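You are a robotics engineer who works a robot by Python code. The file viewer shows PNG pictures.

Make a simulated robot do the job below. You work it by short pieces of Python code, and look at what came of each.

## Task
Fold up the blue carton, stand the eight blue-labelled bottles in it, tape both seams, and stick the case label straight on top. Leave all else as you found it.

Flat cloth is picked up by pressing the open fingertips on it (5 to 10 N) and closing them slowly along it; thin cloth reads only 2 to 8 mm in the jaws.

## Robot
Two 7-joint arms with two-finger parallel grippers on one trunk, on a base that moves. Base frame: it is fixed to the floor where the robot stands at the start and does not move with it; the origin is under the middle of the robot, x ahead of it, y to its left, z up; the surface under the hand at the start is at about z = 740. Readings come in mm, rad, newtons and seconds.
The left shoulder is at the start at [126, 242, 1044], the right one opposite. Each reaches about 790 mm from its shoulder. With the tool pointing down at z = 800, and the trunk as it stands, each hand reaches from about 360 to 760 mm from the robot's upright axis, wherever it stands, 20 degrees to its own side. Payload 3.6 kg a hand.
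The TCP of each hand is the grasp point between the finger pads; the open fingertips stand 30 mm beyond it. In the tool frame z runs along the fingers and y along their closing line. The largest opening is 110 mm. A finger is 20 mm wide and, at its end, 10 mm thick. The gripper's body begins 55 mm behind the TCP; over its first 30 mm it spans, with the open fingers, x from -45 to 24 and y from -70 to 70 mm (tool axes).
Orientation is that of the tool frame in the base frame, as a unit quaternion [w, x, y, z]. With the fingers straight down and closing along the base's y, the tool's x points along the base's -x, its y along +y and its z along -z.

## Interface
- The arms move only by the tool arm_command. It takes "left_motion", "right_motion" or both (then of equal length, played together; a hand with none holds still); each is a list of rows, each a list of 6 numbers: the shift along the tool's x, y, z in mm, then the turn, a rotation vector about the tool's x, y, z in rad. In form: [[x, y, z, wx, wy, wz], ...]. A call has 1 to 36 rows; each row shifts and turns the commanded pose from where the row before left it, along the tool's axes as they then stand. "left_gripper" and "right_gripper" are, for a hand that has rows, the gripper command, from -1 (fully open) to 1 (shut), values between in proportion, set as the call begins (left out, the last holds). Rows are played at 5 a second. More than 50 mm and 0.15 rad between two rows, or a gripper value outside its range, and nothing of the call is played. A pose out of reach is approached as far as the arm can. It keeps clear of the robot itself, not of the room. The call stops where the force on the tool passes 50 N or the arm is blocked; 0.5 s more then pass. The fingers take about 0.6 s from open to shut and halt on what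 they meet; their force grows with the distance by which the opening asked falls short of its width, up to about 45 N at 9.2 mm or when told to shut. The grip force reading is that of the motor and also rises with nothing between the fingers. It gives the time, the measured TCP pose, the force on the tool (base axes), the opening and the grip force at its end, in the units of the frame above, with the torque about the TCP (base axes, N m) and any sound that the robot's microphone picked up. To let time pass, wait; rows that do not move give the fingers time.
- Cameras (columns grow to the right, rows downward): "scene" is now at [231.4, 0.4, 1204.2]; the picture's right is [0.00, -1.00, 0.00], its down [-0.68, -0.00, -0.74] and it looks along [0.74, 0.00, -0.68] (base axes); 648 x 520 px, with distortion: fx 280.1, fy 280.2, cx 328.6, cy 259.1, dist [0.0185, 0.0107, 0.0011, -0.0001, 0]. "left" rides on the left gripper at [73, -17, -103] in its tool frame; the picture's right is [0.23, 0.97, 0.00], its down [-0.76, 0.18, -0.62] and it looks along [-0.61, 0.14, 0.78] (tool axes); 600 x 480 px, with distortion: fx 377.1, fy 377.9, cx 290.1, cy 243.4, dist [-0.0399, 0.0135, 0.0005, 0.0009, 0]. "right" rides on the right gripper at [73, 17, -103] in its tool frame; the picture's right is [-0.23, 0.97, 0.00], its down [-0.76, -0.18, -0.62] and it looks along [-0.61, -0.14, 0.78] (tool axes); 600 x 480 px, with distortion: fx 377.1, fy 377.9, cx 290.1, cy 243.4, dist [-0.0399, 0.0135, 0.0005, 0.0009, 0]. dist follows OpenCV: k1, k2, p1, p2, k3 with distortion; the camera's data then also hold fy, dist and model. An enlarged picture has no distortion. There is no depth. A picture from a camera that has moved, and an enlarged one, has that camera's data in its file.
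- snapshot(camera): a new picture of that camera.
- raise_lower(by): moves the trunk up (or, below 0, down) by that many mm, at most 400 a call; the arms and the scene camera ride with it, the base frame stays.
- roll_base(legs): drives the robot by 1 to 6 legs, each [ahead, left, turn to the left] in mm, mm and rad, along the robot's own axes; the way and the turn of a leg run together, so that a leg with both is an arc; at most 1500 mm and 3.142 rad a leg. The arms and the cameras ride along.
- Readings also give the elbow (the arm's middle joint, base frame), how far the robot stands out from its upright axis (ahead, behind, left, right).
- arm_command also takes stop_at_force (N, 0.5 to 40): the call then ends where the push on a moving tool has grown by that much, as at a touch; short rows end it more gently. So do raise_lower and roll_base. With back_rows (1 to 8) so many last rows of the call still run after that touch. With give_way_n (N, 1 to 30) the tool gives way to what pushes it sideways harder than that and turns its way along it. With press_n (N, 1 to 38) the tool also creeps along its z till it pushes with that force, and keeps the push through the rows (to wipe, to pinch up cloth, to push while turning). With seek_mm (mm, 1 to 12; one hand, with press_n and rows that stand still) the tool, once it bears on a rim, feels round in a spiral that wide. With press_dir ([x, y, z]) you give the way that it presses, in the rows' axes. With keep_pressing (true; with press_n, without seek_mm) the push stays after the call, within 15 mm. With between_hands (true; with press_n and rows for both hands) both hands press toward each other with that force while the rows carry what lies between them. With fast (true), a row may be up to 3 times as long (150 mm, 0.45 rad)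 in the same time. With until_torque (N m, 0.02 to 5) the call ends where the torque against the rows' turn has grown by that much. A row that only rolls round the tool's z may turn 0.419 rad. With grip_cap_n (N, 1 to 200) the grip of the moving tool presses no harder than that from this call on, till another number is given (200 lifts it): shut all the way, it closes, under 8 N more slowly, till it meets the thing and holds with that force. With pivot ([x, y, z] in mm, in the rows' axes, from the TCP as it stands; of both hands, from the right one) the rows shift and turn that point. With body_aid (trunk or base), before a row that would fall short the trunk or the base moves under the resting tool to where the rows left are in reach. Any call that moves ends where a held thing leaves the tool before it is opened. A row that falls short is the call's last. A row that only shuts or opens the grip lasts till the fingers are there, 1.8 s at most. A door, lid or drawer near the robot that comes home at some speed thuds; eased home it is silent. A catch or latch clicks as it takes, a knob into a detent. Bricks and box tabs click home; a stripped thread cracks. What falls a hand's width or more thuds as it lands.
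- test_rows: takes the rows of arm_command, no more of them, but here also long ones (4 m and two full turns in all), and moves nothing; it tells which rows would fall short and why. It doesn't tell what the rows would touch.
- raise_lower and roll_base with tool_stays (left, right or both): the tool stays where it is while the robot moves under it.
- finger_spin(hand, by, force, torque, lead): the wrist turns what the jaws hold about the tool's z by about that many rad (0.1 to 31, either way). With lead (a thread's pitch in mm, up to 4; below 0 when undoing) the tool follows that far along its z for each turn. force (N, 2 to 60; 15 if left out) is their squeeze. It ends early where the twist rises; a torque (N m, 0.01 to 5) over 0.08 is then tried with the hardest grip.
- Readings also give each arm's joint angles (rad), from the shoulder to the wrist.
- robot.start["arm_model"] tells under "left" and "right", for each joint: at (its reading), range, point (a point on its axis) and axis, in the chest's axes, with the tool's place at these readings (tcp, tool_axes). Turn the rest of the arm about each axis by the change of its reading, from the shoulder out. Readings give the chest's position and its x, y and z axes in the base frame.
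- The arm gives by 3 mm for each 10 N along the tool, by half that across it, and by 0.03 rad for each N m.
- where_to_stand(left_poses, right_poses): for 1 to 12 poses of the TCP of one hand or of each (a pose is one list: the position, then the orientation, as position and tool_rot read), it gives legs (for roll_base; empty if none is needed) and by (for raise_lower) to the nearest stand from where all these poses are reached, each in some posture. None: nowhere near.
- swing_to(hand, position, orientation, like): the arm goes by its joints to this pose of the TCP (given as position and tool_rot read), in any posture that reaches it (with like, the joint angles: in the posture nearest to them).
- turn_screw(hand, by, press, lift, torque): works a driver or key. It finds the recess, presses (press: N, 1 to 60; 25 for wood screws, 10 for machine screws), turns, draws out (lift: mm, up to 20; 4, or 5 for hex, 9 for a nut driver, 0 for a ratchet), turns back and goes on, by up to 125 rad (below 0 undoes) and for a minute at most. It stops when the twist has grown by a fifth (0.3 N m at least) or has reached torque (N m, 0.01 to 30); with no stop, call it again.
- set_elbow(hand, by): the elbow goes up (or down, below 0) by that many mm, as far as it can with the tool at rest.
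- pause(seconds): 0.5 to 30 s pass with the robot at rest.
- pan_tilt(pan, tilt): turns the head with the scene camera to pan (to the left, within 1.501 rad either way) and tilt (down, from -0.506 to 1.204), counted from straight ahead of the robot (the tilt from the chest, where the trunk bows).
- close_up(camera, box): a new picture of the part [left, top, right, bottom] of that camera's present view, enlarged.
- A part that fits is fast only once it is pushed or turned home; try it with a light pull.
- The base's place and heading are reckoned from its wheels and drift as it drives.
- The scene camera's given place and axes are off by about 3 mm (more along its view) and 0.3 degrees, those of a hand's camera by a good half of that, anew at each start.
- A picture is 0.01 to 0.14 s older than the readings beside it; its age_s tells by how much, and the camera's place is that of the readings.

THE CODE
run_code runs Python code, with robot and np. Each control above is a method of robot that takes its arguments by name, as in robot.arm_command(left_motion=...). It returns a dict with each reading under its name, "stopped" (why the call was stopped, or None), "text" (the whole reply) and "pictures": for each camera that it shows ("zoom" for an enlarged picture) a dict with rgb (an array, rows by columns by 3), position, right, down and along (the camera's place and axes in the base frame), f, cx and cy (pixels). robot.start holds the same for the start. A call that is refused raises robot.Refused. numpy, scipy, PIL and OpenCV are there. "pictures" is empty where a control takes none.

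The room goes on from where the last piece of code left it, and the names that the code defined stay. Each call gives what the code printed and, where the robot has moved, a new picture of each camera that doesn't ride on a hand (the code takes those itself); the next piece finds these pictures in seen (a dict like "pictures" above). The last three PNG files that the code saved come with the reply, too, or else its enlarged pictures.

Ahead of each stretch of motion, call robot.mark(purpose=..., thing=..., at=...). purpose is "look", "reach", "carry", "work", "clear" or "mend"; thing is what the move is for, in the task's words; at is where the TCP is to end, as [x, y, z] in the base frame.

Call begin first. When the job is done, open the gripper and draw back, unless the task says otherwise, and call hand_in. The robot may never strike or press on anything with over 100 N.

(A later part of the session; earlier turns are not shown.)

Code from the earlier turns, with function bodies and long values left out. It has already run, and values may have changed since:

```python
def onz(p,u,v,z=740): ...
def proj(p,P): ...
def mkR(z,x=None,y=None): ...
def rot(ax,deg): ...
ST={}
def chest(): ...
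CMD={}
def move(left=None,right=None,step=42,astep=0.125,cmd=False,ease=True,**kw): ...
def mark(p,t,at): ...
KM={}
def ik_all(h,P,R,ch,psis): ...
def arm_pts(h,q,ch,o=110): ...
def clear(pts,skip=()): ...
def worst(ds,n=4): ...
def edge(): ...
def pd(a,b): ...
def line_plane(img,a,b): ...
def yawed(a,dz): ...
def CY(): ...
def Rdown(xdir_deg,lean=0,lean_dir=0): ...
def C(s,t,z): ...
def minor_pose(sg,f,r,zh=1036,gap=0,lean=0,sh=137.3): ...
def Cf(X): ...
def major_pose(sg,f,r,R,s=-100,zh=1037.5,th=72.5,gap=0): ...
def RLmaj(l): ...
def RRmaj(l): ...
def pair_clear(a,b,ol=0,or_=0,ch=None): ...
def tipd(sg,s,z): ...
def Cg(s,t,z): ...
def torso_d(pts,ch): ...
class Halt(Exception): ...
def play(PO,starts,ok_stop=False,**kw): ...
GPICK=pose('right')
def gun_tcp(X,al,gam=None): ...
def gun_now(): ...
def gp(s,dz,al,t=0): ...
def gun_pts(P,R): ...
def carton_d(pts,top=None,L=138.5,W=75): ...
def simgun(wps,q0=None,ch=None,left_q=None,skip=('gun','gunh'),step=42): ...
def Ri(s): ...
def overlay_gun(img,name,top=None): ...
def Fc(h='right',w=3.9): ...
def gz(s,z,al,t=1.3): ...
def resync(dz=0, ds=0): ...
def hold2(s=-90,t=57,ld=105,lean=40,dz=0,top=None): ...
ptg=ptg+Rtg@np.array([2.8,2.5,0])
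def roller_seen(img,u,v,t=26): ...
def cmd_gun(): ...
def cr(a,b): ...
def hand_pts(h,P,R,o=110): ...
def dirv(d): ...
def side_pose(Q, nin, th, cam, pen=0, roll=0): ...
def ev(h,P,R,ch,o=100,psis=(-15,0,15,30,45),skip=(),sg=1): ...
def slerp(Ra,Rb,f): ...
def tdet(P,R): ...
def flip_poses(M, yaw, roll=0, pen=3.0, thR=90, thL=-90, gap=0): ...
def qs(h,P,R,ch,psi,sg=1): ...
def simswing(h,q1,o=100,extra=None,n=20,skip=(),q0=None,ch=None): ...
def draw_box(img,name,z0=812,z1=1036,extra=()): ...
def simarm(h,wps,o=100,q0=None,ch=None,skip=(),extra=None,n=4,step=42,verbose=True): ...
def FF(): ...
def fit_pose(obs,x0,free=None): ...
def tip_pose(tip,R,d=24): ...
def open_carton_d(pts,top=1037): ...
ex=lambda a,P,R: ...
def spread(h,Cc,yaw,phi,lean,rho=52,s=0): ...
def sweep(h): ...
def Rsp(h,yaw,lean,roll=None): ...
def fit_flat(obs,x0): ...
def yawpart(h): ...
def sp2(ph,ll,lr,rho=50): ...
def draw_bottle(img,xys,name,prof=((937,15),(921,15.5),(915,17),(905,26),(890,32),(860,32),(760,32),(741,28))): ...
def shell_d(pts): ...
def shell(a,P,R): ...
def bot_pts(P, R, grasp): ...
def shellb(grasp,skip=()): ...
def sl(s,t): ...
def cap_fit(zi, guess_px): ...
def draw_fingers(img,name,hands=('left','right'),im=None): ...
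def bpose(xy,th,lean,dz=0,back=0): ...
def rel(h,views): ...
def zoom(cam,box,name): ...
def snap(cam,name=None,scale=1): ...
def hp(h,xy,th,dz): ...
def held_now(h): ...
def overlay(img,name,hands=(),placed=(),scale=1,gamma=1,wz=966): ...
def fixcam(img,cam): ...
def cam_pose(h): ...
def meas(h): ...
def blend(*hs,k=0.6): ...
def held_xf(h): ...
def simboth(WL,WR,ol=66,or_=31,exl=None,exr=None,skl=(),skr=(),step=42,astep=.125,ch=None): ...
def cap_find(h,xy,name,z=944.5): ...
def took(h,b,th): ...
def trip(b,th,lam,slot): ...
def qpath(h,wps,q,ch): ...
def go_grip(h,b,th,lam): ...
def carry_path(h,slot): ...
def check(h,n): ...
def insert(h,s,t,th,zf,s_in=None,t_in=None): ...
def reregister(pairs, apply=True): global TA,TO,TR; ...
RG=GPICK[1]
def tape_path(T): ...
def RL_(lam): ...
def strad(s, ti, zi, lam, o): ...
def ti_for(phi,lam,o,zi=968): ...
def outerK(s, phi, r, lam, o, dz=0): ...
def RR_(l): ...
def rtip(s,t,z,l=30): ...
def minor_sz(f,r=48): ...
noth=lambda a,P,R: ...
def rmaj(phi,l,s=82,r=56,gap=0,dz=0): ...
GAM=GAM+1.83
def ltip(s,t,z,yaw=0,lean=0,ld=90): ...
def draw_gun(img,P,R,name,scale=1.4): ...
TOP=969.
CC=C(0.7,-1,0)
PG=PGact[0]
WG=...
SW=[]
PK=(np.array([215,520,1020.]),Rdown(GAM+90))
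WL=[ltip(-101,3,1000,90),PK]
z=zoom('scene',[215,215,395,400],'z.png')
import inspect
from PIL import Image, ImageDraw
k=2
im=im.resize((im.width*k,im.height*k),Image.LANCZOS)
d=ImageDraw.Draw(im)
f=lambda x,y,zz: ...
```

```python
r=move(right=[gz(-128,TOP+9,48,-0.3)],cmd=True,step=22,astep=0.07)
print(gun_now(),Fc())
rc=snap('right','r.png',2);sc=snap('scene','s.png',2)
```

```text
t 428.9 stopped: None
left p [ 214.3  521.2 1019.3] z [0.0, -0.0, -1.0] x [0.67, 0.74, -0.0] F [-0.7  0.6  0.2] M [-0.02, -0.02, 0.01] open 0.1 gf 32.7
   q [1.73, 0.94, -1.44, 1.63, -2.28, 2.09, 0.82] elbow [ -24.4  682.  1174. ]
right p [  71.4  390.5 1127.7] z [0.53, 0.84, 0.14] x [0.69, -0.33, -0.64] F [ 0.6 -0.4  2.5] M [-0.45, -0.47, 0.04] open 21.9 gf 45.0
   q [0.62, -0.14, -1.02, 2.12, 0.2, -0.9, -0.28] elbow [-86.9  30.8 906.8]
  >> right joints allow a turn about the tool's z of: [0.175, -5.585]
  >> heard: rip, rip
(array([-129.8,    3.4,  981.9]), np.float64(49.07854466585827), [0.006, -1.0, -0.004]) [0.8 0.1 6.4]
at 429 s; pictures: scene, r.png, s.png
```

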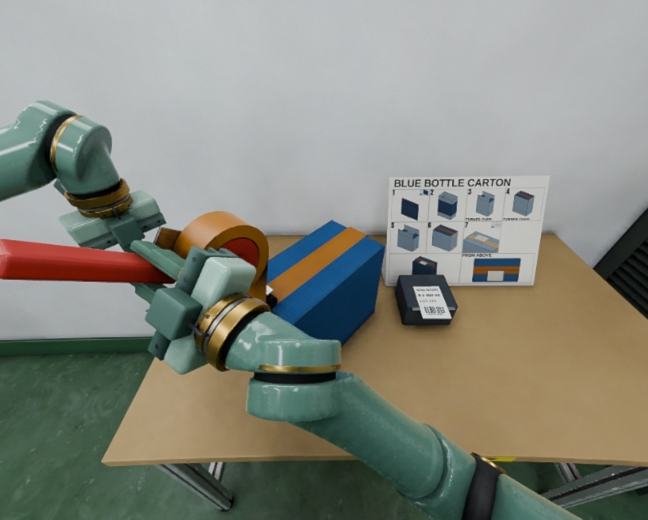

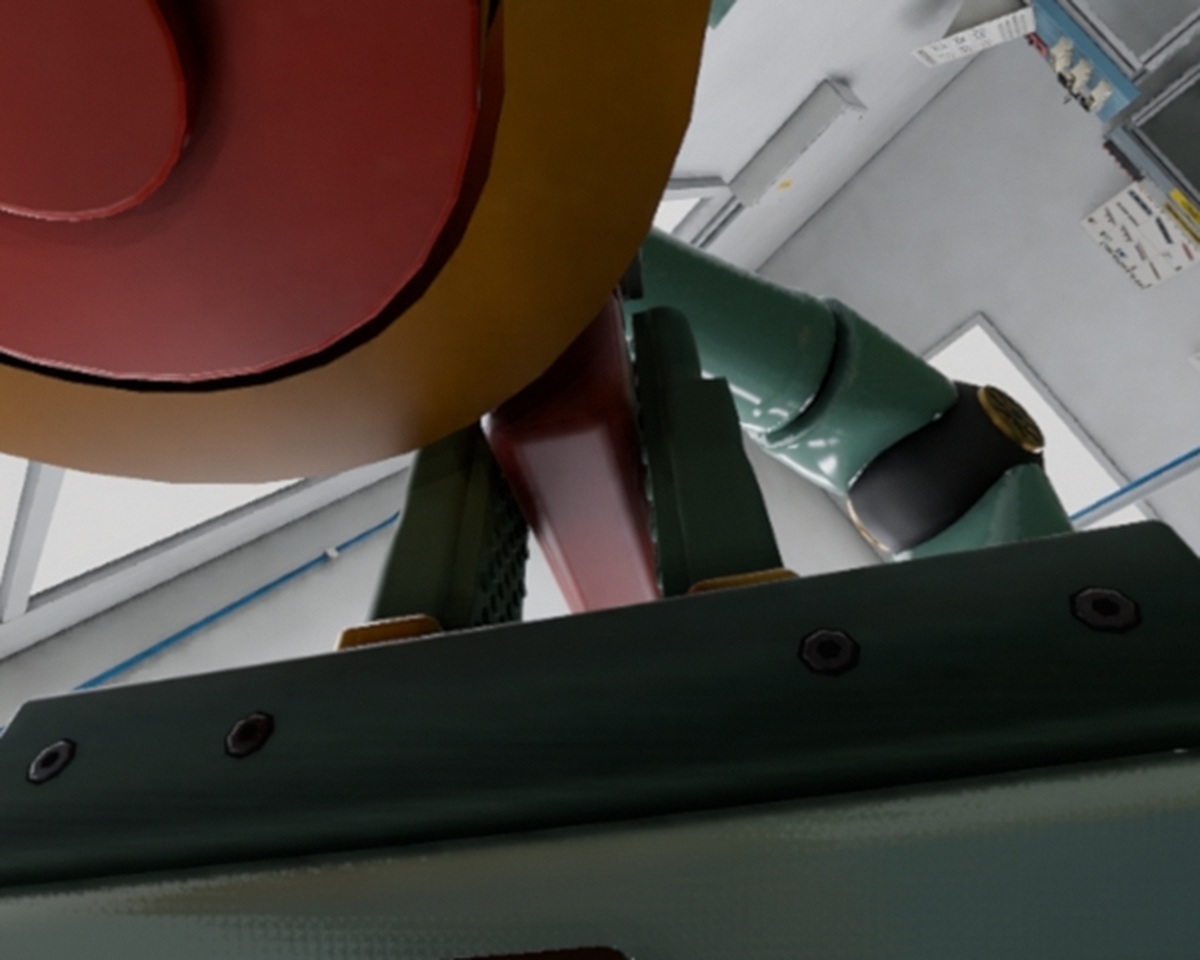

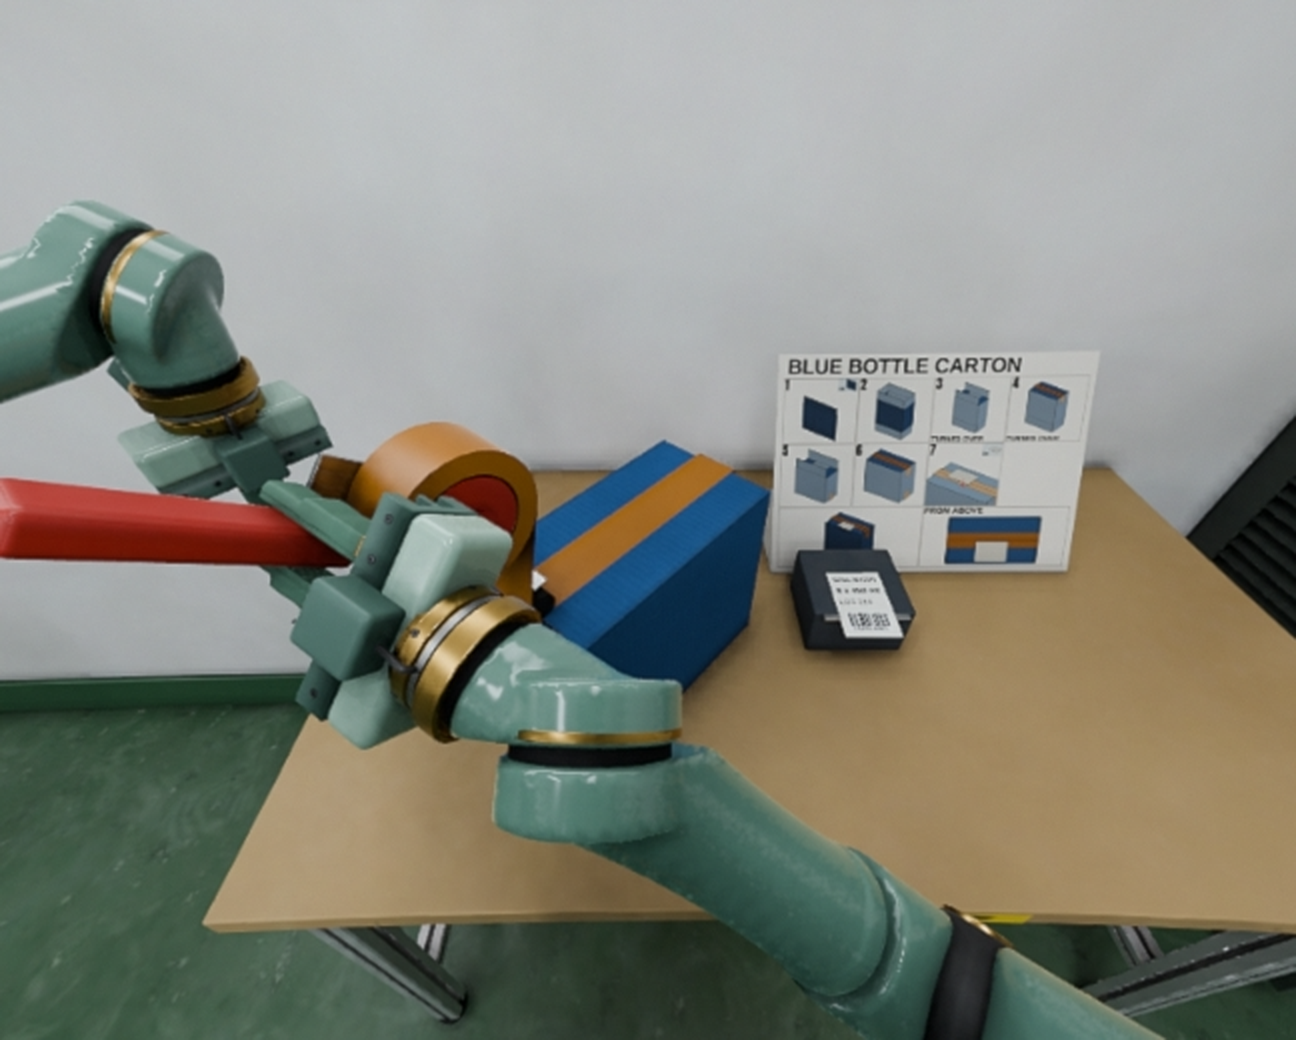

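```python
print(meas('right')[0], CMD['right'][0]); P,R=meas('right'); print(Cf(P+R@ptg))
W1=[gz(-136,TOP+8.5,49,-1),gz(-141,TOP+7,50,-1),gz(-144.5,TOP+3,51,-1),gz(-146.5,TOP-3,53,-1),gz(-146.5,TOP-11,54,-1)]
W2=[gz(-145,TOP-55,55,-1),gz(-165,TOP-55,38,-1),gz(-185,TOP-40,40,-1),gz(-196,TOP-18,32,-1),gz(-190,TOP+57,15,-15)]
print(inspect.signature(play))
r=move(right=W1+W2,cmd=True,test=True)
```

```text
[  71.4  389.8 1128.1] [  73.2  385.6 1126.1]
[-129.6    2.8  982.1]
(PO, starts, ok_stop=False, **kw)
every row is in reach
at 429 s; pictures: scene
```

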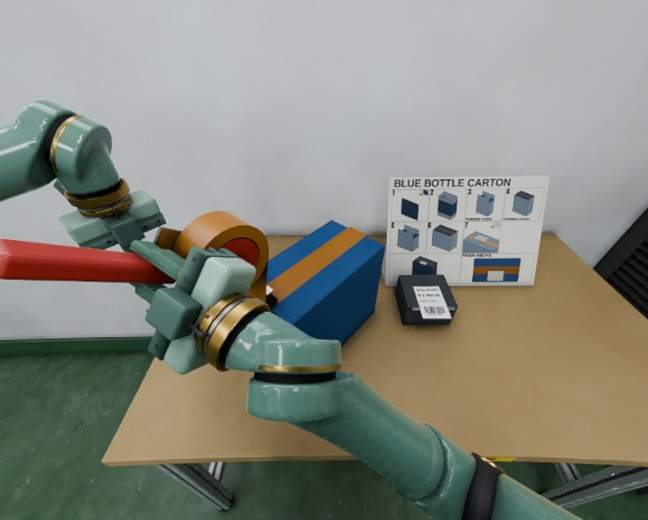

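```python
W1=[gz(-136,TOP+8.5,49,-2),gz(-141,TOP+7,50,-2),gz(-145,TOP+3,51,-2),gz(-147,TOP-3,53,-2.5),gz(-146.5,TOP-12,54,-2.5)]
mark('work','top seam',gz(-145,TOP-55,55,-2.5)[0])
r=move(right=W1,cmd=True,step=9,astep=0.05)
print(gun_now(),Fc());P,R=meas('right'); print(Cf(P+R@ptg))
```

```text
t 430.7 stopped: None
left p [ 214.5  521.5 1019.2] z [0.0, -0.0, -1.0] x [0.67, 0.74, -0.0] F [ 0.8 -0.   0.3] M [-0.02, 0.03, 0.03] open 0.1 gf 33.0
   q [1.73, 0.94, -1.44, 1.63, -2.28, 2.09, 0.82] elbow [ -24.4  682.  1174. ]
right p [  44.9  410.2 1093.5] z [0.53, 0.84, 0.12] x [0.72, -0.37, -0.59] F [-1.   0.4 -4.4] M [0.26, 0.31, 0.01] open 21.9 gf 45.5
   q [0.54, -0.14, -1.12, 2.08, 0.03, -0.83, -0.32] elbow [-111.4   31.5  890.7]
  >> right joints allow a turn about the tool's z of: [0.0, -5.236]
(array([-151.9,   -0.6,  957.2]), np.float64(53.494466885407405), [0.001, -1.0, 0.0]) [-0.9 -0.4 -0.5]
[-151.8   -0.6  957.3]
at 431 s; pictures: scene
```

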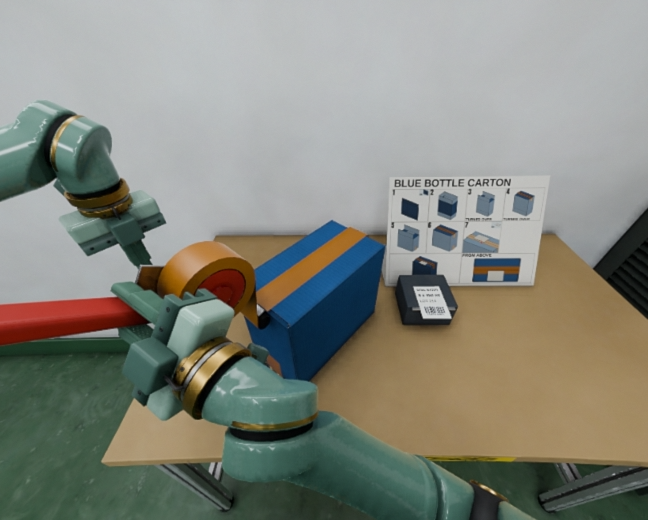

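```python
r=move(right=[gz(-143,TOP-14,54.5,-2.5),gz(-142.8,TOP-24,55,-2.5)],cmd=True,step=6,astep=0.05)
print(gun_now(),Fc());P,R=meas('right'); print(Cf(P+R@ptg))
z=zoom('scene',[225,270,325,350],'z.png')
```

```text
t 431.8 stopped: None
left p [ 214.2  521.7 1019.1] z [0.0, -0.0, -1.0] x [0.67, 0.74, -0.0] F [-0.7 -0.1  0.3] M [-0.02, 0.02, -0.01] open 0.1 gf 32.0
   q [1.73, 0.94, -1.44, 1.63, -2.28, 2.09, 0.82] elbow [ -24.4  682.  1174. ]
right p [  45.6  411.6 1079.9] z [0.53, 0.84, 0.12] x [0.73, -0.37, -0.58] F [-3.   2.7 -3.4] M [0.53, 0.64, 0.09] open 21.9 gf 44.8
   q [0.52, -0.12, -1.13, 2.07, -0.0, -0.78, -0.32] elbow [-115.5   25.2  886.6]
  >> right joints allow a turn about the tool's z of: [0.175, -5.236]
  >> heard: rip
(array([-151.4,    1. ,  944.4]), np.float64(53.83340182147589), [0.001, -1.0, -0.001]) [-4.   0.   0.5]
[-151.5    0.2  944.5]
at 432 s; pictures: scene, z.png
```

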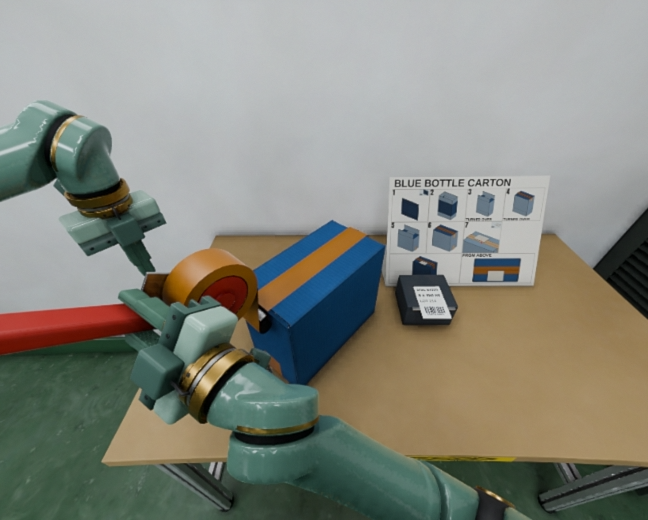

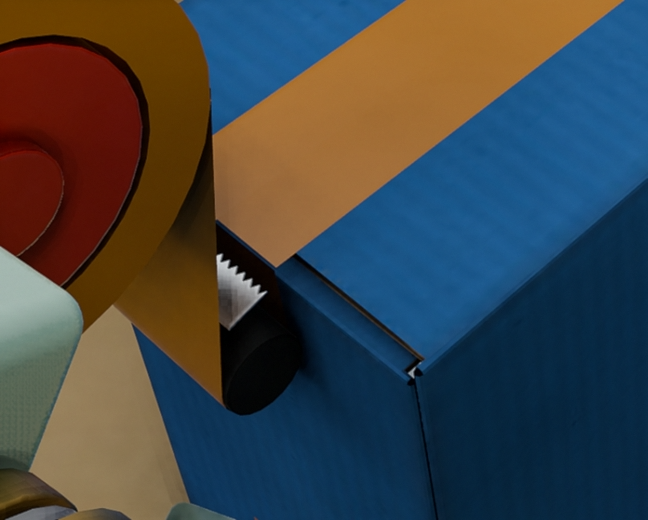

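```python
for wp in [gz(-145,TOP-54,54),gz(-165,TOP-54,38),gz(-185,TOP-39,40),gz(-196,TOP-18,32),gz(-190,TOP+57,15,-15)]:
    g=gun_pts(*wp);X=(g[:,:3]-CC)@CY();m=X[:,2]>wp[0][2]*0+TOP-25
    print(round(carton_d(g),1),round(carton_d(g[m]),1))
r=move(right=[gz(-142,TOP-54,55.5,-2.5)],cmd=True,step=9,astep=0.05)
print(gun_now(),Fc());P,R=meas('right'); print(Cf(P+R@ptg))
z=zoom('scene',[225,280,325,360],'z.png')
```

```text
-6.0 -1.6
10.1 28.7
31.0 31.0
39.1 39.1
64.3 64.3
t 433.3 stopped: None
left p [ 214.1  521.8 1019.2] z [0.0, -0.0, -1.0] x [0.67, 0.74, -0.0] F [-0.   0.4 -0.2] M [-0.03, 0.0, 0.0] open 0.1 gf 32.7
   q [1.73, 0.94, -1.44, 1.63, -2.28, 2.09, 0.82] elbow [ -24.4  682.  1174. ]
right p [  44.1  412.2 1046.4] z [0.53, 0.84, 0.12] x [0.73, -0.37, -0.57] F [-4.5  2.6 -3.5] M [0.56, 0.65, 0.06] open 21.9 gf 44.8
   q [0.47, -0.07, -1.14, 2.02, -0.09, -0.66, -0.33] elbow [-130.3   12.3  878.8]
  >> right joints allow a turn about the tool's z of: [0.349, -5.061]
  >> heard: rip
(array([-151.7,    0.3,  912. ]), np.float64(54.32411775120787), [-0.002, -1.0, -0.002]) [-5.1 -1.   0.4]
[-150.9   -1.1  912.1]
at 433 s; pictures: scene, z.png
```

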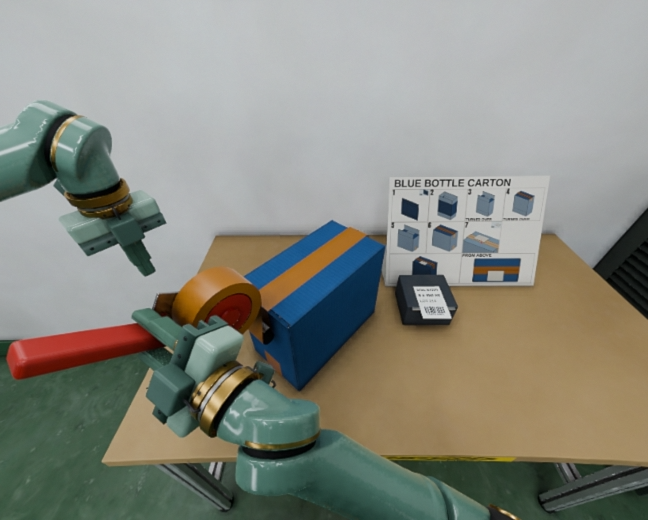

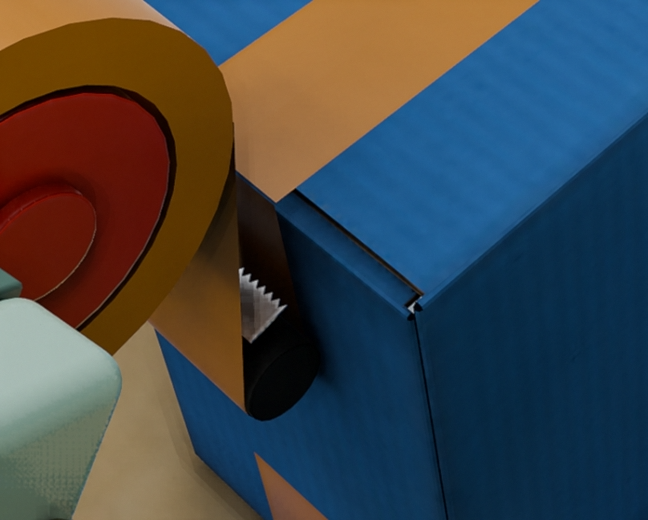

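```python
W2=[gz(-163,TOP-54,42,-2.5),gz(-183,TOP-39,40,-2.5),gz(-194,TOP-18,32,-2.5)]
mark('work','tape (cut off)',W2[-1][0])
r=move(right=W2,cmd=True,step=14,astep=0.07)
print(gun_now(),Fc())
z=zoom('scene',[205,260,335,364],'z.png')
```

```text
t 436.2 stopped: None
left p [ 214.2  521.2 1018.5] z [0.0, -0.0, -1.0] x [0.67, 0.74, -0.0] F [ 0.6  0.5 -0.6] M [-0.01, 0.01, 0.01] open 0.1 gf 32.5
   q [1.73, 0.94, -1.44, 1.63, -2.28, 2.09, 0.82] elbow [ -25.5  684.1 1174. ]
right p [  55.5  402.2 1126. ] z [0.57, 0.8, 0.18] x [0.52, -0.19, -0.83] F [-0.6  0.6 -4.1] M [0.16, 0.17, -0.02] open 21.9 gf 44.2
   q [0.58, -0.17, -1.09, 2.11, -0.01, -0.89, 0.11] elbow [-98.9  42.3 896. ]
  >> right joints allow a turn about the tool's z of: [0.0, -5.585]
(array([-197.5,    0.8,  951.7]), np.float64(31.988520293033176), [0.002, -1.0, -0.002]) [-0.9  0.  -0.2]
at 436 s; pictures: scene, z.png
```

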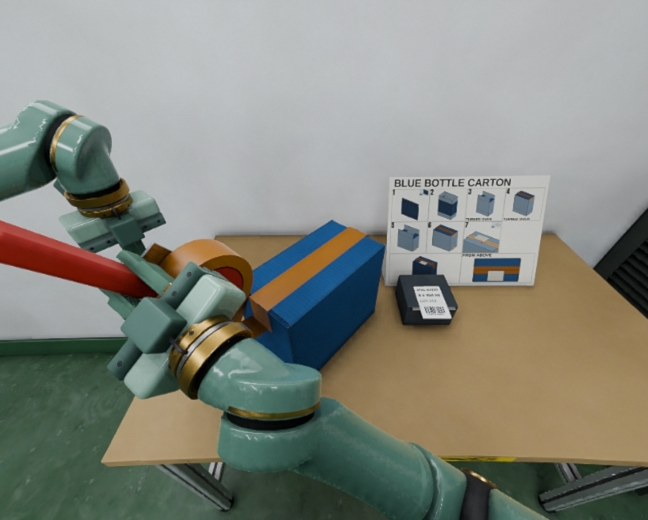

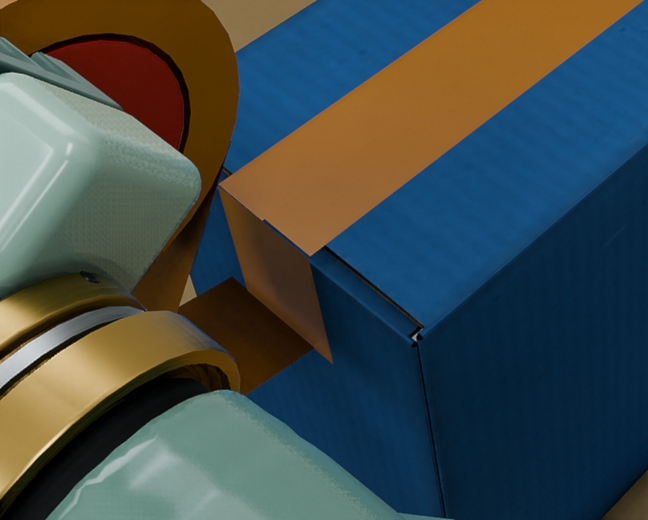

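```python
W3=[gz(-189,TOP+57,15,-15)]
simgun(W3,left_q=ST['left_joint angles'])
r=move(right=W3,cmd=True,step=16,astep=0.07)
print(gun_now(),Fc())
z=zoom('scene',[205,250,345,362],'z.png')
```

```text
rows 4 ikerr 0 q [0.88, -0.12, -0.95, 2.22, 0.26, -1.17, 0.59] [('torso', 36), ('carton_g', 42), ('carton_a', 90), ('left', 116), ('table', 123), ('label', 239)]
t 438.3 stopped: None
left p [ 214.2  521.2 1018.5] z [0.0, -0.0, -1.0] x [0.67, 0.74, -0.0] F [ 0.2 -0.  -0.5] M [0.02, 0.01, 0.02] open 0.1 gf 31.9
   q [1.73, 0.94, -1.44, 1.63, -2.28, 2.09, 0.82] elbow [ -25.5  684.1 1174. ]
right p [  89.8  355.2 1214.5] z [0.62, 0.76, 0.2] x [0.33, -0.01, -0.95] F [-0.6  0.4 -4.5] M [0.09, 0.14, 0.03] open 21.9 gf 44.9
   q [0.75, -0.24, -0.88, 2.22, 0.28, -1.17, 0.39] elbow [-54.8  58.9 932.6]
  >> right joints allow a turn about the tool's z of: [0.0, -6.283]
  >> heard: snap
(array([-194.8,  -11.2, 1027.2]), np.float64(14.946422497943228), [-0.004, -1.0, -0.005]) [-0.8 -0.1 -0.6]
at 438 s; pictures: scene, z.png
```

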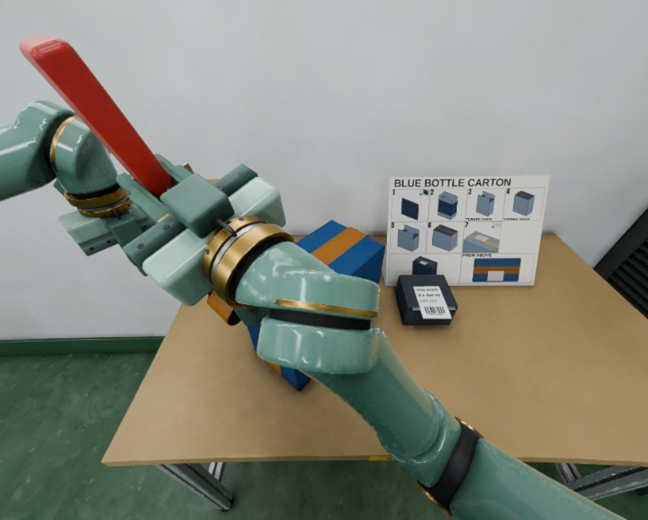

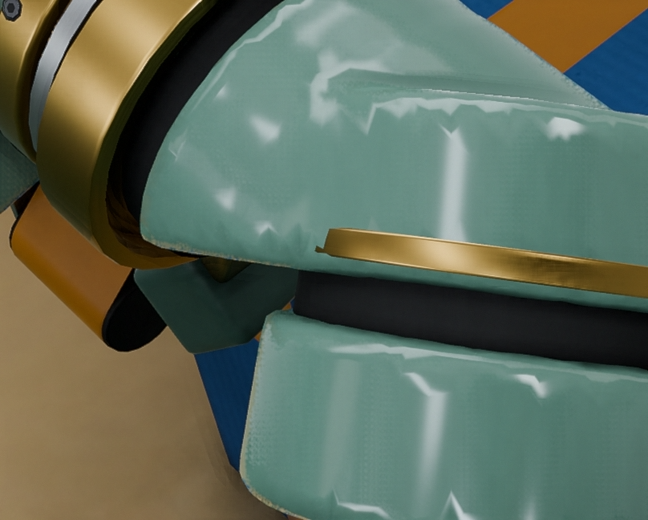

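```python
print(GPICK);print(PG,RG.round(3))
z1=zoom('scene',[385,262,475,334],'z1.png');z2=zoom('scene',[455,215,545,287],'z2.png');z3=zoom('scene',[385,220,465,284],'z3.png')
for n,zz in(('z1',z1),('z2',z2),('z3',z3)):
    Image.fromarray(zz['rgb']).resize((1296,1040),Image.LANCZOS).save(n+'.png')
```

```text
(array([ 238.7, -254.1,  773.4]), array([[-1. , -0.2,  0.2],
       [-0.2,  1. ,  0. ],
       [-0.2, -0. , -1. ]]))
[ 237.5 -260.9  773.5] [[-1.  -0.2  0.2]
 [-0.2  1.   0. ]
 [-0.2 -0.  -1. ]]
at 438 s; pictures: z1.png, z2.png, z3.png
```

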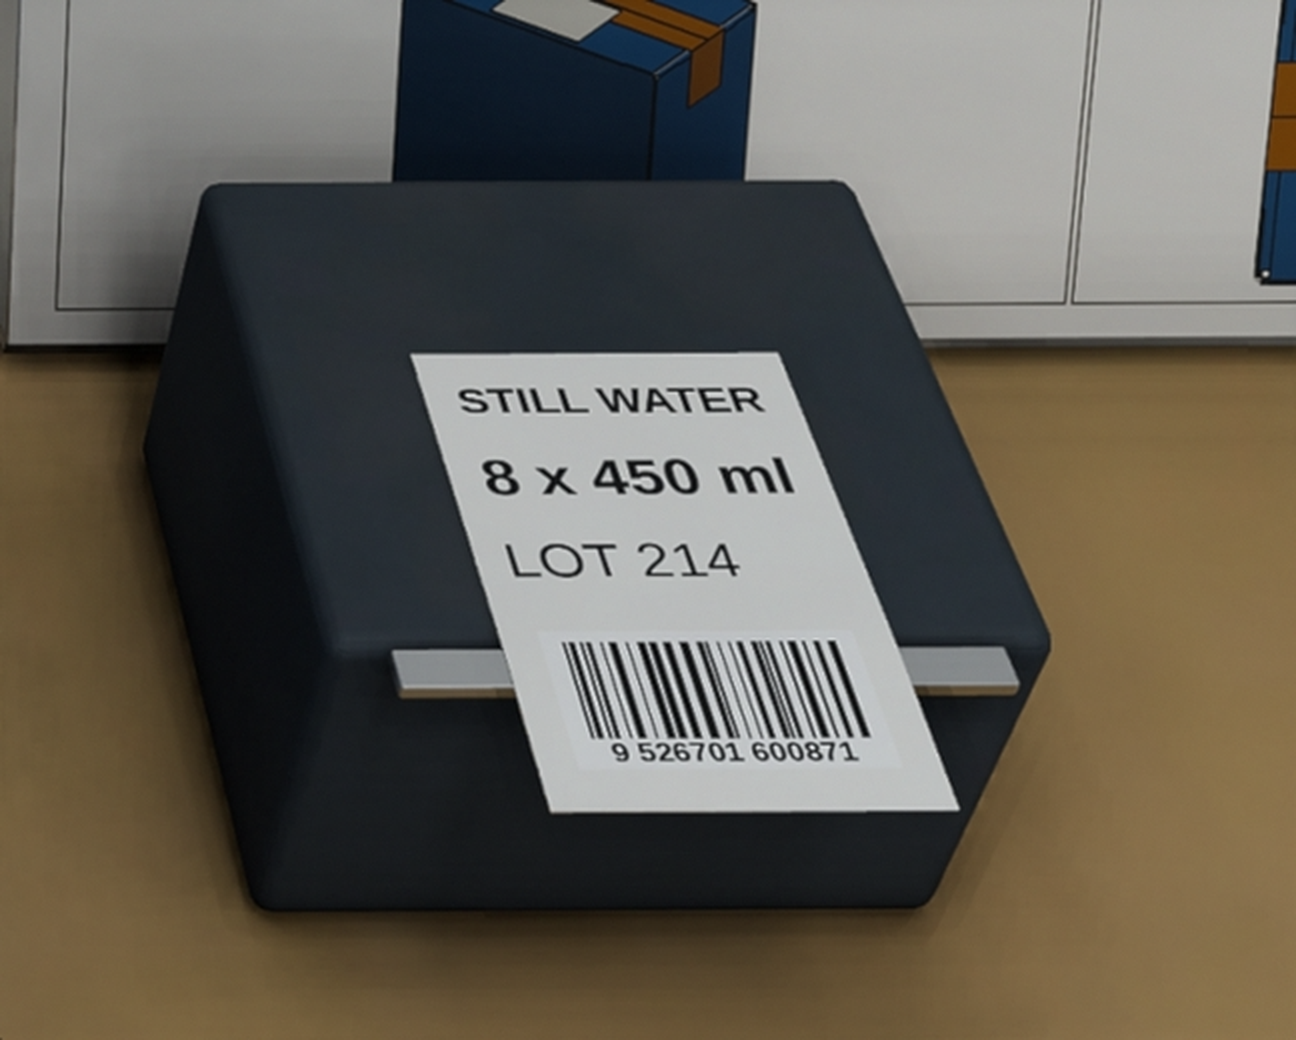

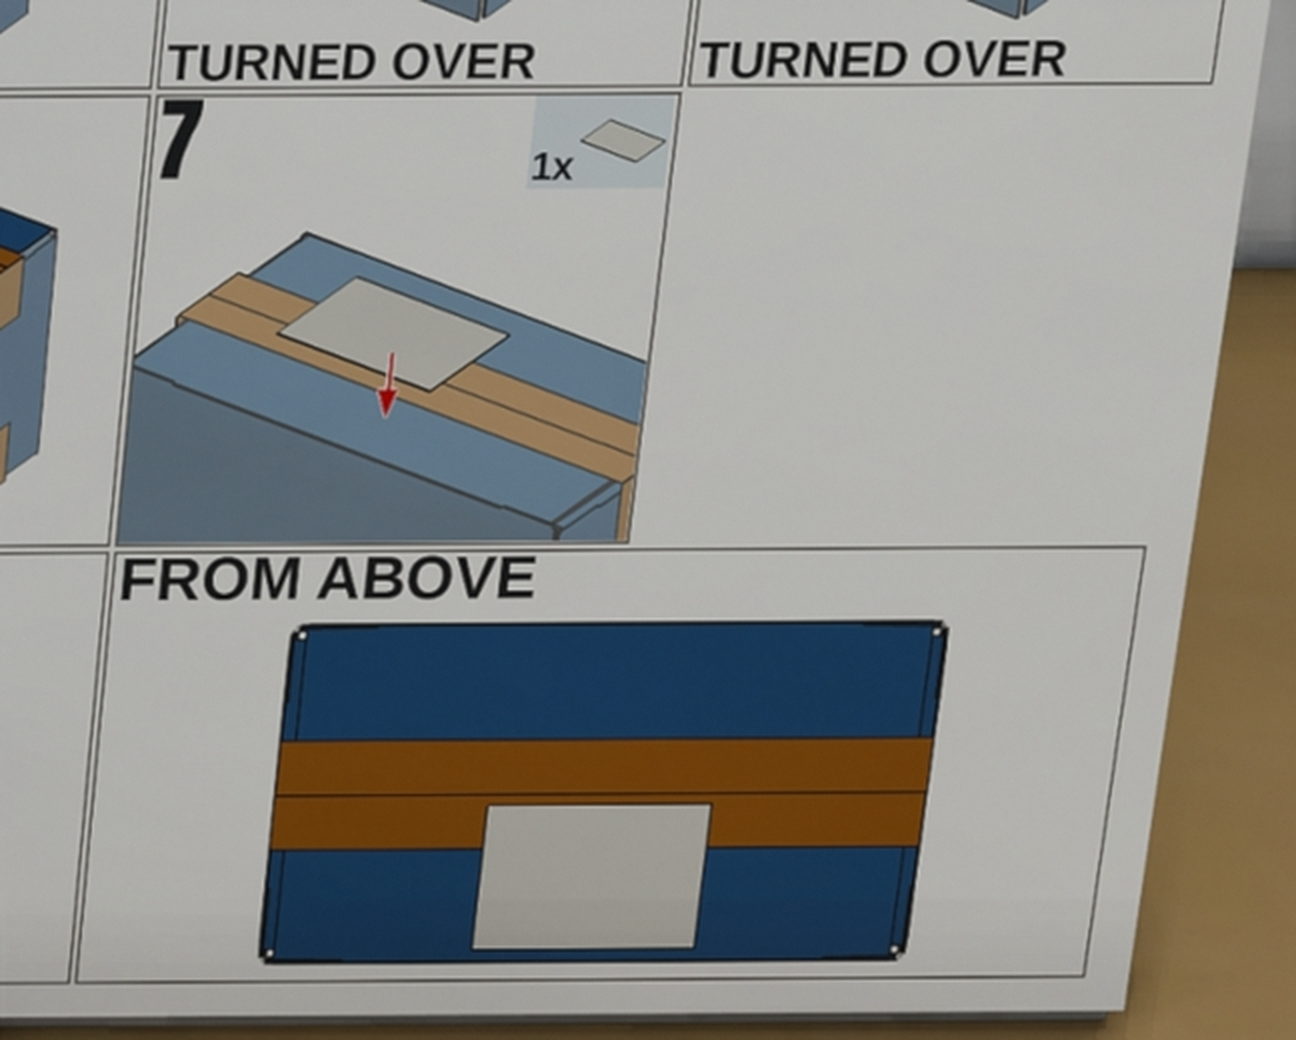

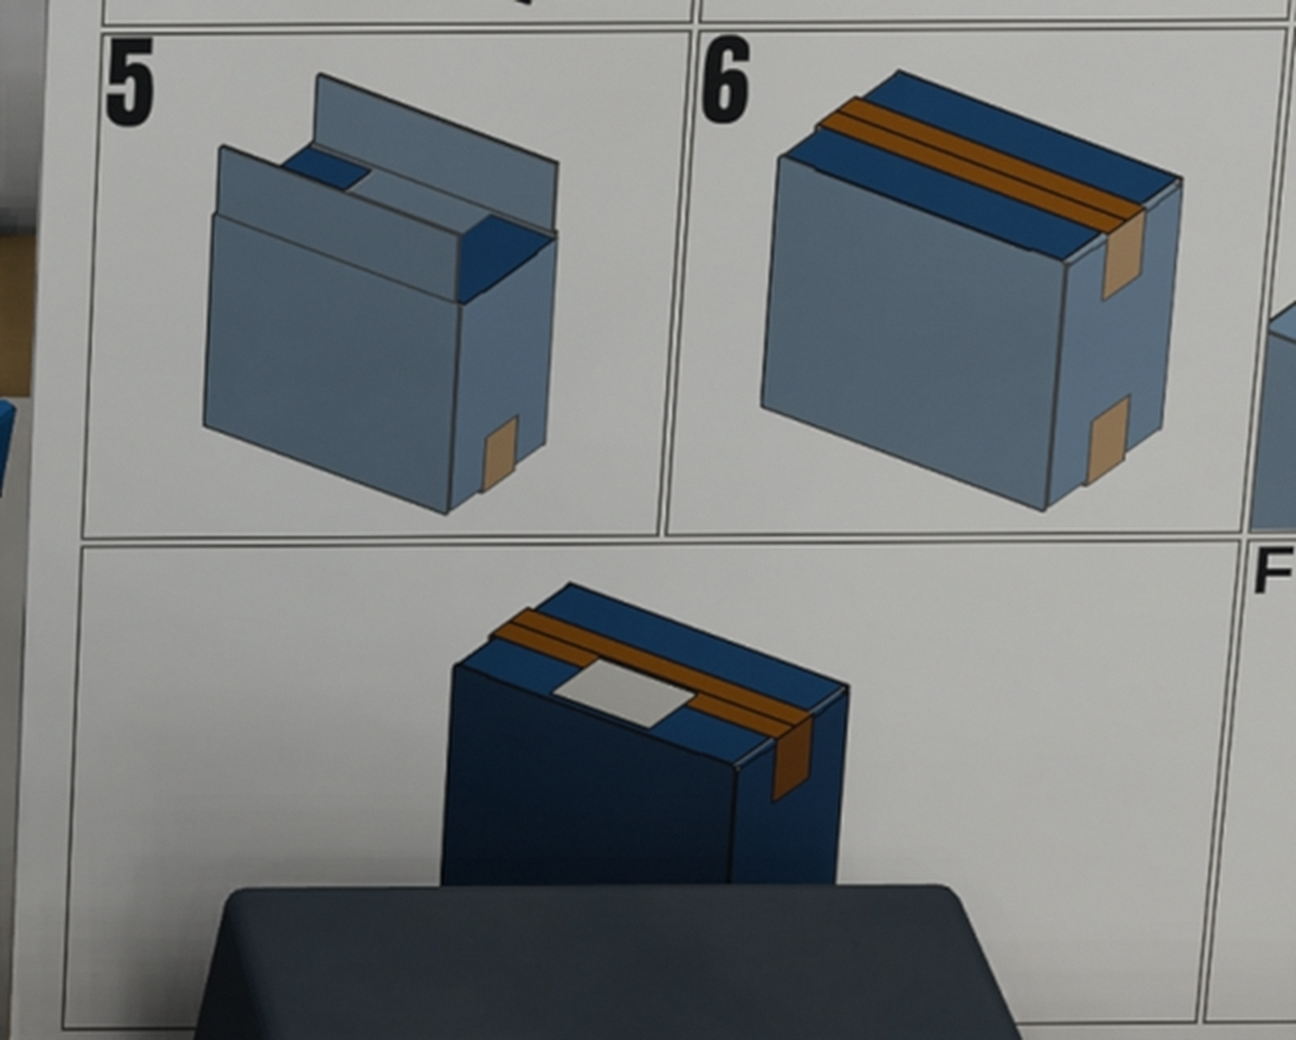

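```python
f1=lambda x,y,zz:onz(z1,(x-.5)/2,(y-.5)/2,zz).round(1)
for zz in (806,810,814):
    print(zz,[f1(x,y,zz)[:2].tolist() for x,y in[(411,354),(779,352),(959,810),(551,812)]],'peel',[f1(x,y,zz)[:2].tolist() for x,y in[(391,650),(399,688),(1018,686)]])
print('body bottom',[f1(x,y,740)[:2].tolist() for x,y in[(254,908),(930,905),(143,452)]])
for zz in(805,810,815): print('body top',zz,[f1(x,y,zz)[:2].tolist() for x,y in[(333,648),(1052,642),(848,182),(206,185)]])
print(KM['right']['rg'].round(2).tolist())
ch=chest()
GH=gun_pts(PG,RG);print(GH.round().tolist())
```

```text
806 [[344.9, -14.4], [345.1, -79.9], [246.1, -79.1], [245.9, -14.0]] peel [[278.6, 4.1], [270.7, 4.6], [270.7, -97.0]]
810 [[341.2, -12.7], [341.4, -77.7], [243.1, -77.0], [243.0, -12.3]] peel [[275.4, 5.7], [267.6, 6.1], [267.6, -94.7]]
814 [[337.5, -11.1], [337.7, -75.6], [240.2, -74.9], [240.0, -10.7]] peel [[272.2, 7.2], [264.4, 7.6], [264.5, -92.4]]
body bottom [[274.3, 16.1], [274.5, -102.7], [380.1, 16.5]]
body top 805 [[279.8, 13.3], [280.6, -106.3], [388.8, -106.0], [388.4, 13.5]]
body top 810 [[275.8, 15.1], [276.6, -103.4], [383.8, -103.1], [383.4, 15.3]]
body top 815 [[271.8, 16.9], [272.6, -100.5], [378.8, -100.1], [378.4, 17.1]]
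[[-1.15, 2.97], [-0.4, 2.57], [-2.57, 2.57], [0.03, 2.51], [-2.86, 2.86], [-2.86, 2.86], [-3.0, 3.0]]
[[49.0, -259.0, 753.0, 12.0], [49.0, -259.0, 767.0, 12.0], [49.0, -259.0, 781.0, 12.0], [68.0, -284.0, 745.0, 3.0], [68.0, -284.0, 767.0, 3.0], [68.0, -284.0, 789.0, 3.0], [204.0, -294.0, 754.0, 14.0], [204.0, -294.0, 781.0, 14.0], [194.0, -274.0, 754.0, 14.0], [194.0, -274.0, 781.0, 14.0], [175.0, -262.0, 754.0, 14.0], [175.0, -262.0, 781.0, 14.0], [153.0, -263.0, 754.0, 14.0], [153.0, -263.0, 781.0, 14.0], [134.0, -275.0, 754.0, 14.0], [134.0, -275.0, 781.0, 14.0], [125.0, -296.0, 754.0, 14.0], [125.0, -296.0, 781.0, 14.0], [129.0, -318.0, 754.0, 14.0], [129.0, -318.0, 781.0, 14.0], [144.0, -335.0, 754.0, 14.0], [144.0, -335.0, 781.0, 14.0], [166.0, -341.0, 754.0, 14.0], [166.0, -341.0, 781.0, 14.0], [187.0, -334.0, 754.0, 14.0], [187.0, -334.0, 781.0, 14.0], [201.0, -317.0, 754.0, 14.0], [201.0, -317.0, 781.0, 14.0], [204.0, -294.0, 754.0, 14.0], [204.0, -294.0, 781.0, 14.0], [232.0, -259.0, 765.0, 18.0], [262.0, -254.0, 765.0, 18.0], [291.0, -250.0, 765.0, 18.0], [321.0, -245.0, 765.0, 18.0], [340.0, -241.0, 765.0, 18.0], [70.0, -260.0, 742.0, 3.0], [110.0, -257.0, 742.0, 3.0], [150.0, -255.0, 742.0, 3.0], [190.0, -252.0, 742.0, 3.0], [220.0, -250.0, 742.0, 3.0]]
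at 438 s; pictures: none, as the robot has not moved
```

```python
blend('right')
PG2=PG+[0,-9,0]
GH=gun_pts(PG2,RG)
Rn=CMD['right'][1]
WRET=[(np.array([150,200,1275.]),slerp(Rn,RG,.33)),(np.array([205,-50,1190.]),slerp(Rn,RG,.75)),(np.array([236,-248,1000.]),RG),(PG2+[0,0,45],RG)]
qa=simgun(WRET,left_q=ST['left_joint angles'])
qb=simgun([(PG2,RG)],q0=qa)
def Rlab(az,tilt=0,labaz=0):
    # tool for label: z along azimuth az relative to label axis, x left, y up; tilt dips label's far end
    zz=rot([0,0,1],az)@np.array([1.,0,0]);R=mkR(zz,x=np.cross([0,0,1.],zz))
    return rot([0,0,1],labaz)@rot([0,1,0],tilt)@R
print(Rlab(33).round(2))
LZ=811.5
def lab_pick(back=0,up=0,az=33): 
    R=Rlab(az);return (np.array([257.,-64.5,LZ+up])-(30+back)*R[:,2],R)
def lab_place(up=0,back=0,tilt=10,az=33):
    R=Rlab(az,tilt,GAM);return (C(-34,-58.4,TOP+15+up)-(30+back)*R[:,2],R)
for nm,wp in(('pick',lab_pick()),('place',lab_place())):
    for s in ik_all('right',*wp,ch,[-80,-60,-40,-20,0,20]):
        if s[1][0]<0.2 and nm=='pick': continue
        a=arm_pts('right',s[1],ch,20)
        print(nm,s[0],s[1].round(1).tolist(),round(s[2],2),s[3].round(),'gun',round(pd(a,GH)),'cart',round(carton_d(a)),'torso',round(torso_d(a[:-11],ch)),worst([clear(a,('gun','gunh','label'))],2))
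```

```text
right off [-2.8  5.3  1.5] 0.23
rows 24 ikerr 0 q [1.12, 1.04, -1.17, 1.25, 1.71, -1.34, 0.38] [('table', 44), ('torso', 44), ('carton_g', 66), ('card', 74), ('disp', 127), ('left', 127)]
rows 2 ikerr 0 q [1.04, 0.97, -1.14, 1.13, 1.65, -1.25, 0.3] [('table', 0), ('card', 52), ('disp', 127), ('label', 150), ('carton_a', 312), ('carton_g', 313)]
[[-0.5  0.   0.8]
 [ 0.8  0.   0.5]
 [ 0.   1.   0. ]]
pick -40 [0.3, 0.8, -0.6, 1.4, -0.0, 0.5, 2.0] 0.96 [-182. -241.  938.] gun 23 cart 152 torso 278 [('disp', 13), ('table', 14)]
pick -20 [0.5, 0.9, -1.0, 1.4, -2.2, -0.7, -1.2] 0.63 [-148. -269.  978.] gun 23 cart 152 torso 278 [('disp', 13), ('table', 14)]
pick -20 [0.5, 0.9, -1.0, 1.4, 0.6, 0.7, 1.6] 1.1 [-148. -269.  978.] gun 23 cart 152 torso 278 [('disp', 13), ('table', 14)]
pick 0 [0.9, 1.0, -1.6, 1.4, -1.7, -0.9, -1.4] 0.99 [-106. -279. 1019.] gun 23 cart 152 torso 278 [('disp', 13), ('table', 14)]
pick 0 [0.9, 1.0, -1.6, 1.4, 0.9, 0.9, 1.3] 0.99 [-106. -279. 1019.] gun 22 cart 152 torso 278 [('disp', 13), ('table', 14)]
pick 20 [1.2, 0.9, -2.1, 1.4, -1.3, -1.2, -1.4] 0.43 [ -59. -270. 1055.] gun 23 cart 152 torso 278 [('disp', 13), ('table', 14)]
pick 20 [1.2, 0.9, -2.1, 1.4, 1.2, 1.2, 1.1] 0.43 [ -59. -270. 1055.] gun 22 cart 152 torso 278 [('disp', 13), ('table', 14)]
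place -80 [0.1, -0.3, -0.8, 2.0, -0.9, -1.2, 2.7] 0.06 [-227.   87.  882.] gun 386 cart -5 torso 80 [('table', 197), ('disp', 256)]
place -80 [0.1, -0.3, -0.8, 2.0, 1.6, 1.2, -1.1] 0.06 [-227.   87.  882.] gun 386 cart -5 torso 80 [('table', 197), ('disp', 256)]
place -60 [0.3, -0.2, -0.9, 2.0, -0.7, -1.5, 3.0] 0.03 [-166.   34.  872.] gun 308 cart -5 torso 80 [('table', 150), ('disp', 256)]
place -60 [0.3, -0.2, -0.9, 2.0, 1.6, 1.5, -1.1] 0.24 [-166.   34.  872.] gun 308 cart -5 torso 80 [('table', 150), ('disp', 256)]
place -40 [0.6, -0.0, -1.1, 2.0, 1.6, 1.9, -1.1] 0.39 [-99.  -8. 888.] gun 243 cart -5 torso 80 [('table', 116), ('disp', 256)]
place -20 [0.8, 0.1, -1.3, 2.0, 0.0, -2.2, -2.6] 0.38 [-35. -37. 928.] gun 212 cart -5 torso 80 [('table', 129), ('disp', 256)]
place -20 [0.8, 0.1, -1.3, 2.0, 1.6, 2.2, -1.1] 0.49 [-35. -37. 928.] gun 212 cart -5 torso 80 [('table', 129), ('disp', 256)]
place 0 [1.1, 0.1, -1.6, 2.0, 0.5, -2.6, -2.1] 0.31 [ 20. -46. 987.] gun 229 cart -5 torso 80 [('table', 184), ('disp', 246)]
place 0 [1.1, 0.1, -1.6, 2.0, 1.6, 2.6, -1.0] 0.31 [ 20. -46. 987.] gun 229 cart -5 torso 80 [('table', 184), ('disp', 246)]
place 20 [1.4, 0.1, -1.8, 2.0, 1.1, -2.9, -1.6] 0.01 [  58.  -37. 1057.] gun 286 cart -5 torso 80 [('table', 205), ('disp', 256)]
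place 20 [1.4, 0.1, -1.8, 2.0, 1.7, 2.9, -1.0] 0.01 [  58.  -37. 1057.] gun 286 cart -5 torso 80 [('table', 205), ('disp', 256)]
at 438 s; pictures: none, as the robot has not moved
```

```python
r=move(right=WRET,cmd=True,test=True)
mark('carry','tape gun',PG2)
r=move(right=WRET,cmd=True,step=38,astep=0.11)
blend('right',k=0.7)
sc=snap('scene','s.png',2)
```

```text
every row is in reach
t 444.0 stopped: None
left p [ 213.9  520.5 1018.1] z [0.0, -0.0, -1.0] x [0.67, 0.74, -0.0] F [0.8 0.4 0.2] M [-0.02, -0.01, 0.0] open 0.1 gf 32.6
   q [1.7, 0.94, -1.41, 1.63, -2.3, 2.11, 0.81] elbow [ -26.2  681.8 1170.2]
right p [ 235.3 -272.3  816.6] z [0.21, 0.03, -0.98] x [-0.96, -0.16, -0.22] F [ 0.9 -0.8 -3.9] M [0.17, -0.27, 0.02] open 21.9 gf 45.0
   q [0.68, 0.69, -0.15, 1.26, 1.33, -1.87, 0.35] elbow [ -91.7 -232.1  971.3]
  >> right joints allow a turn about the tool's z of: [4.014, -3.316]
right off [-2.1 -2.5 -1. ] 0.53
at 444 s; pictures: scene, s.png
```

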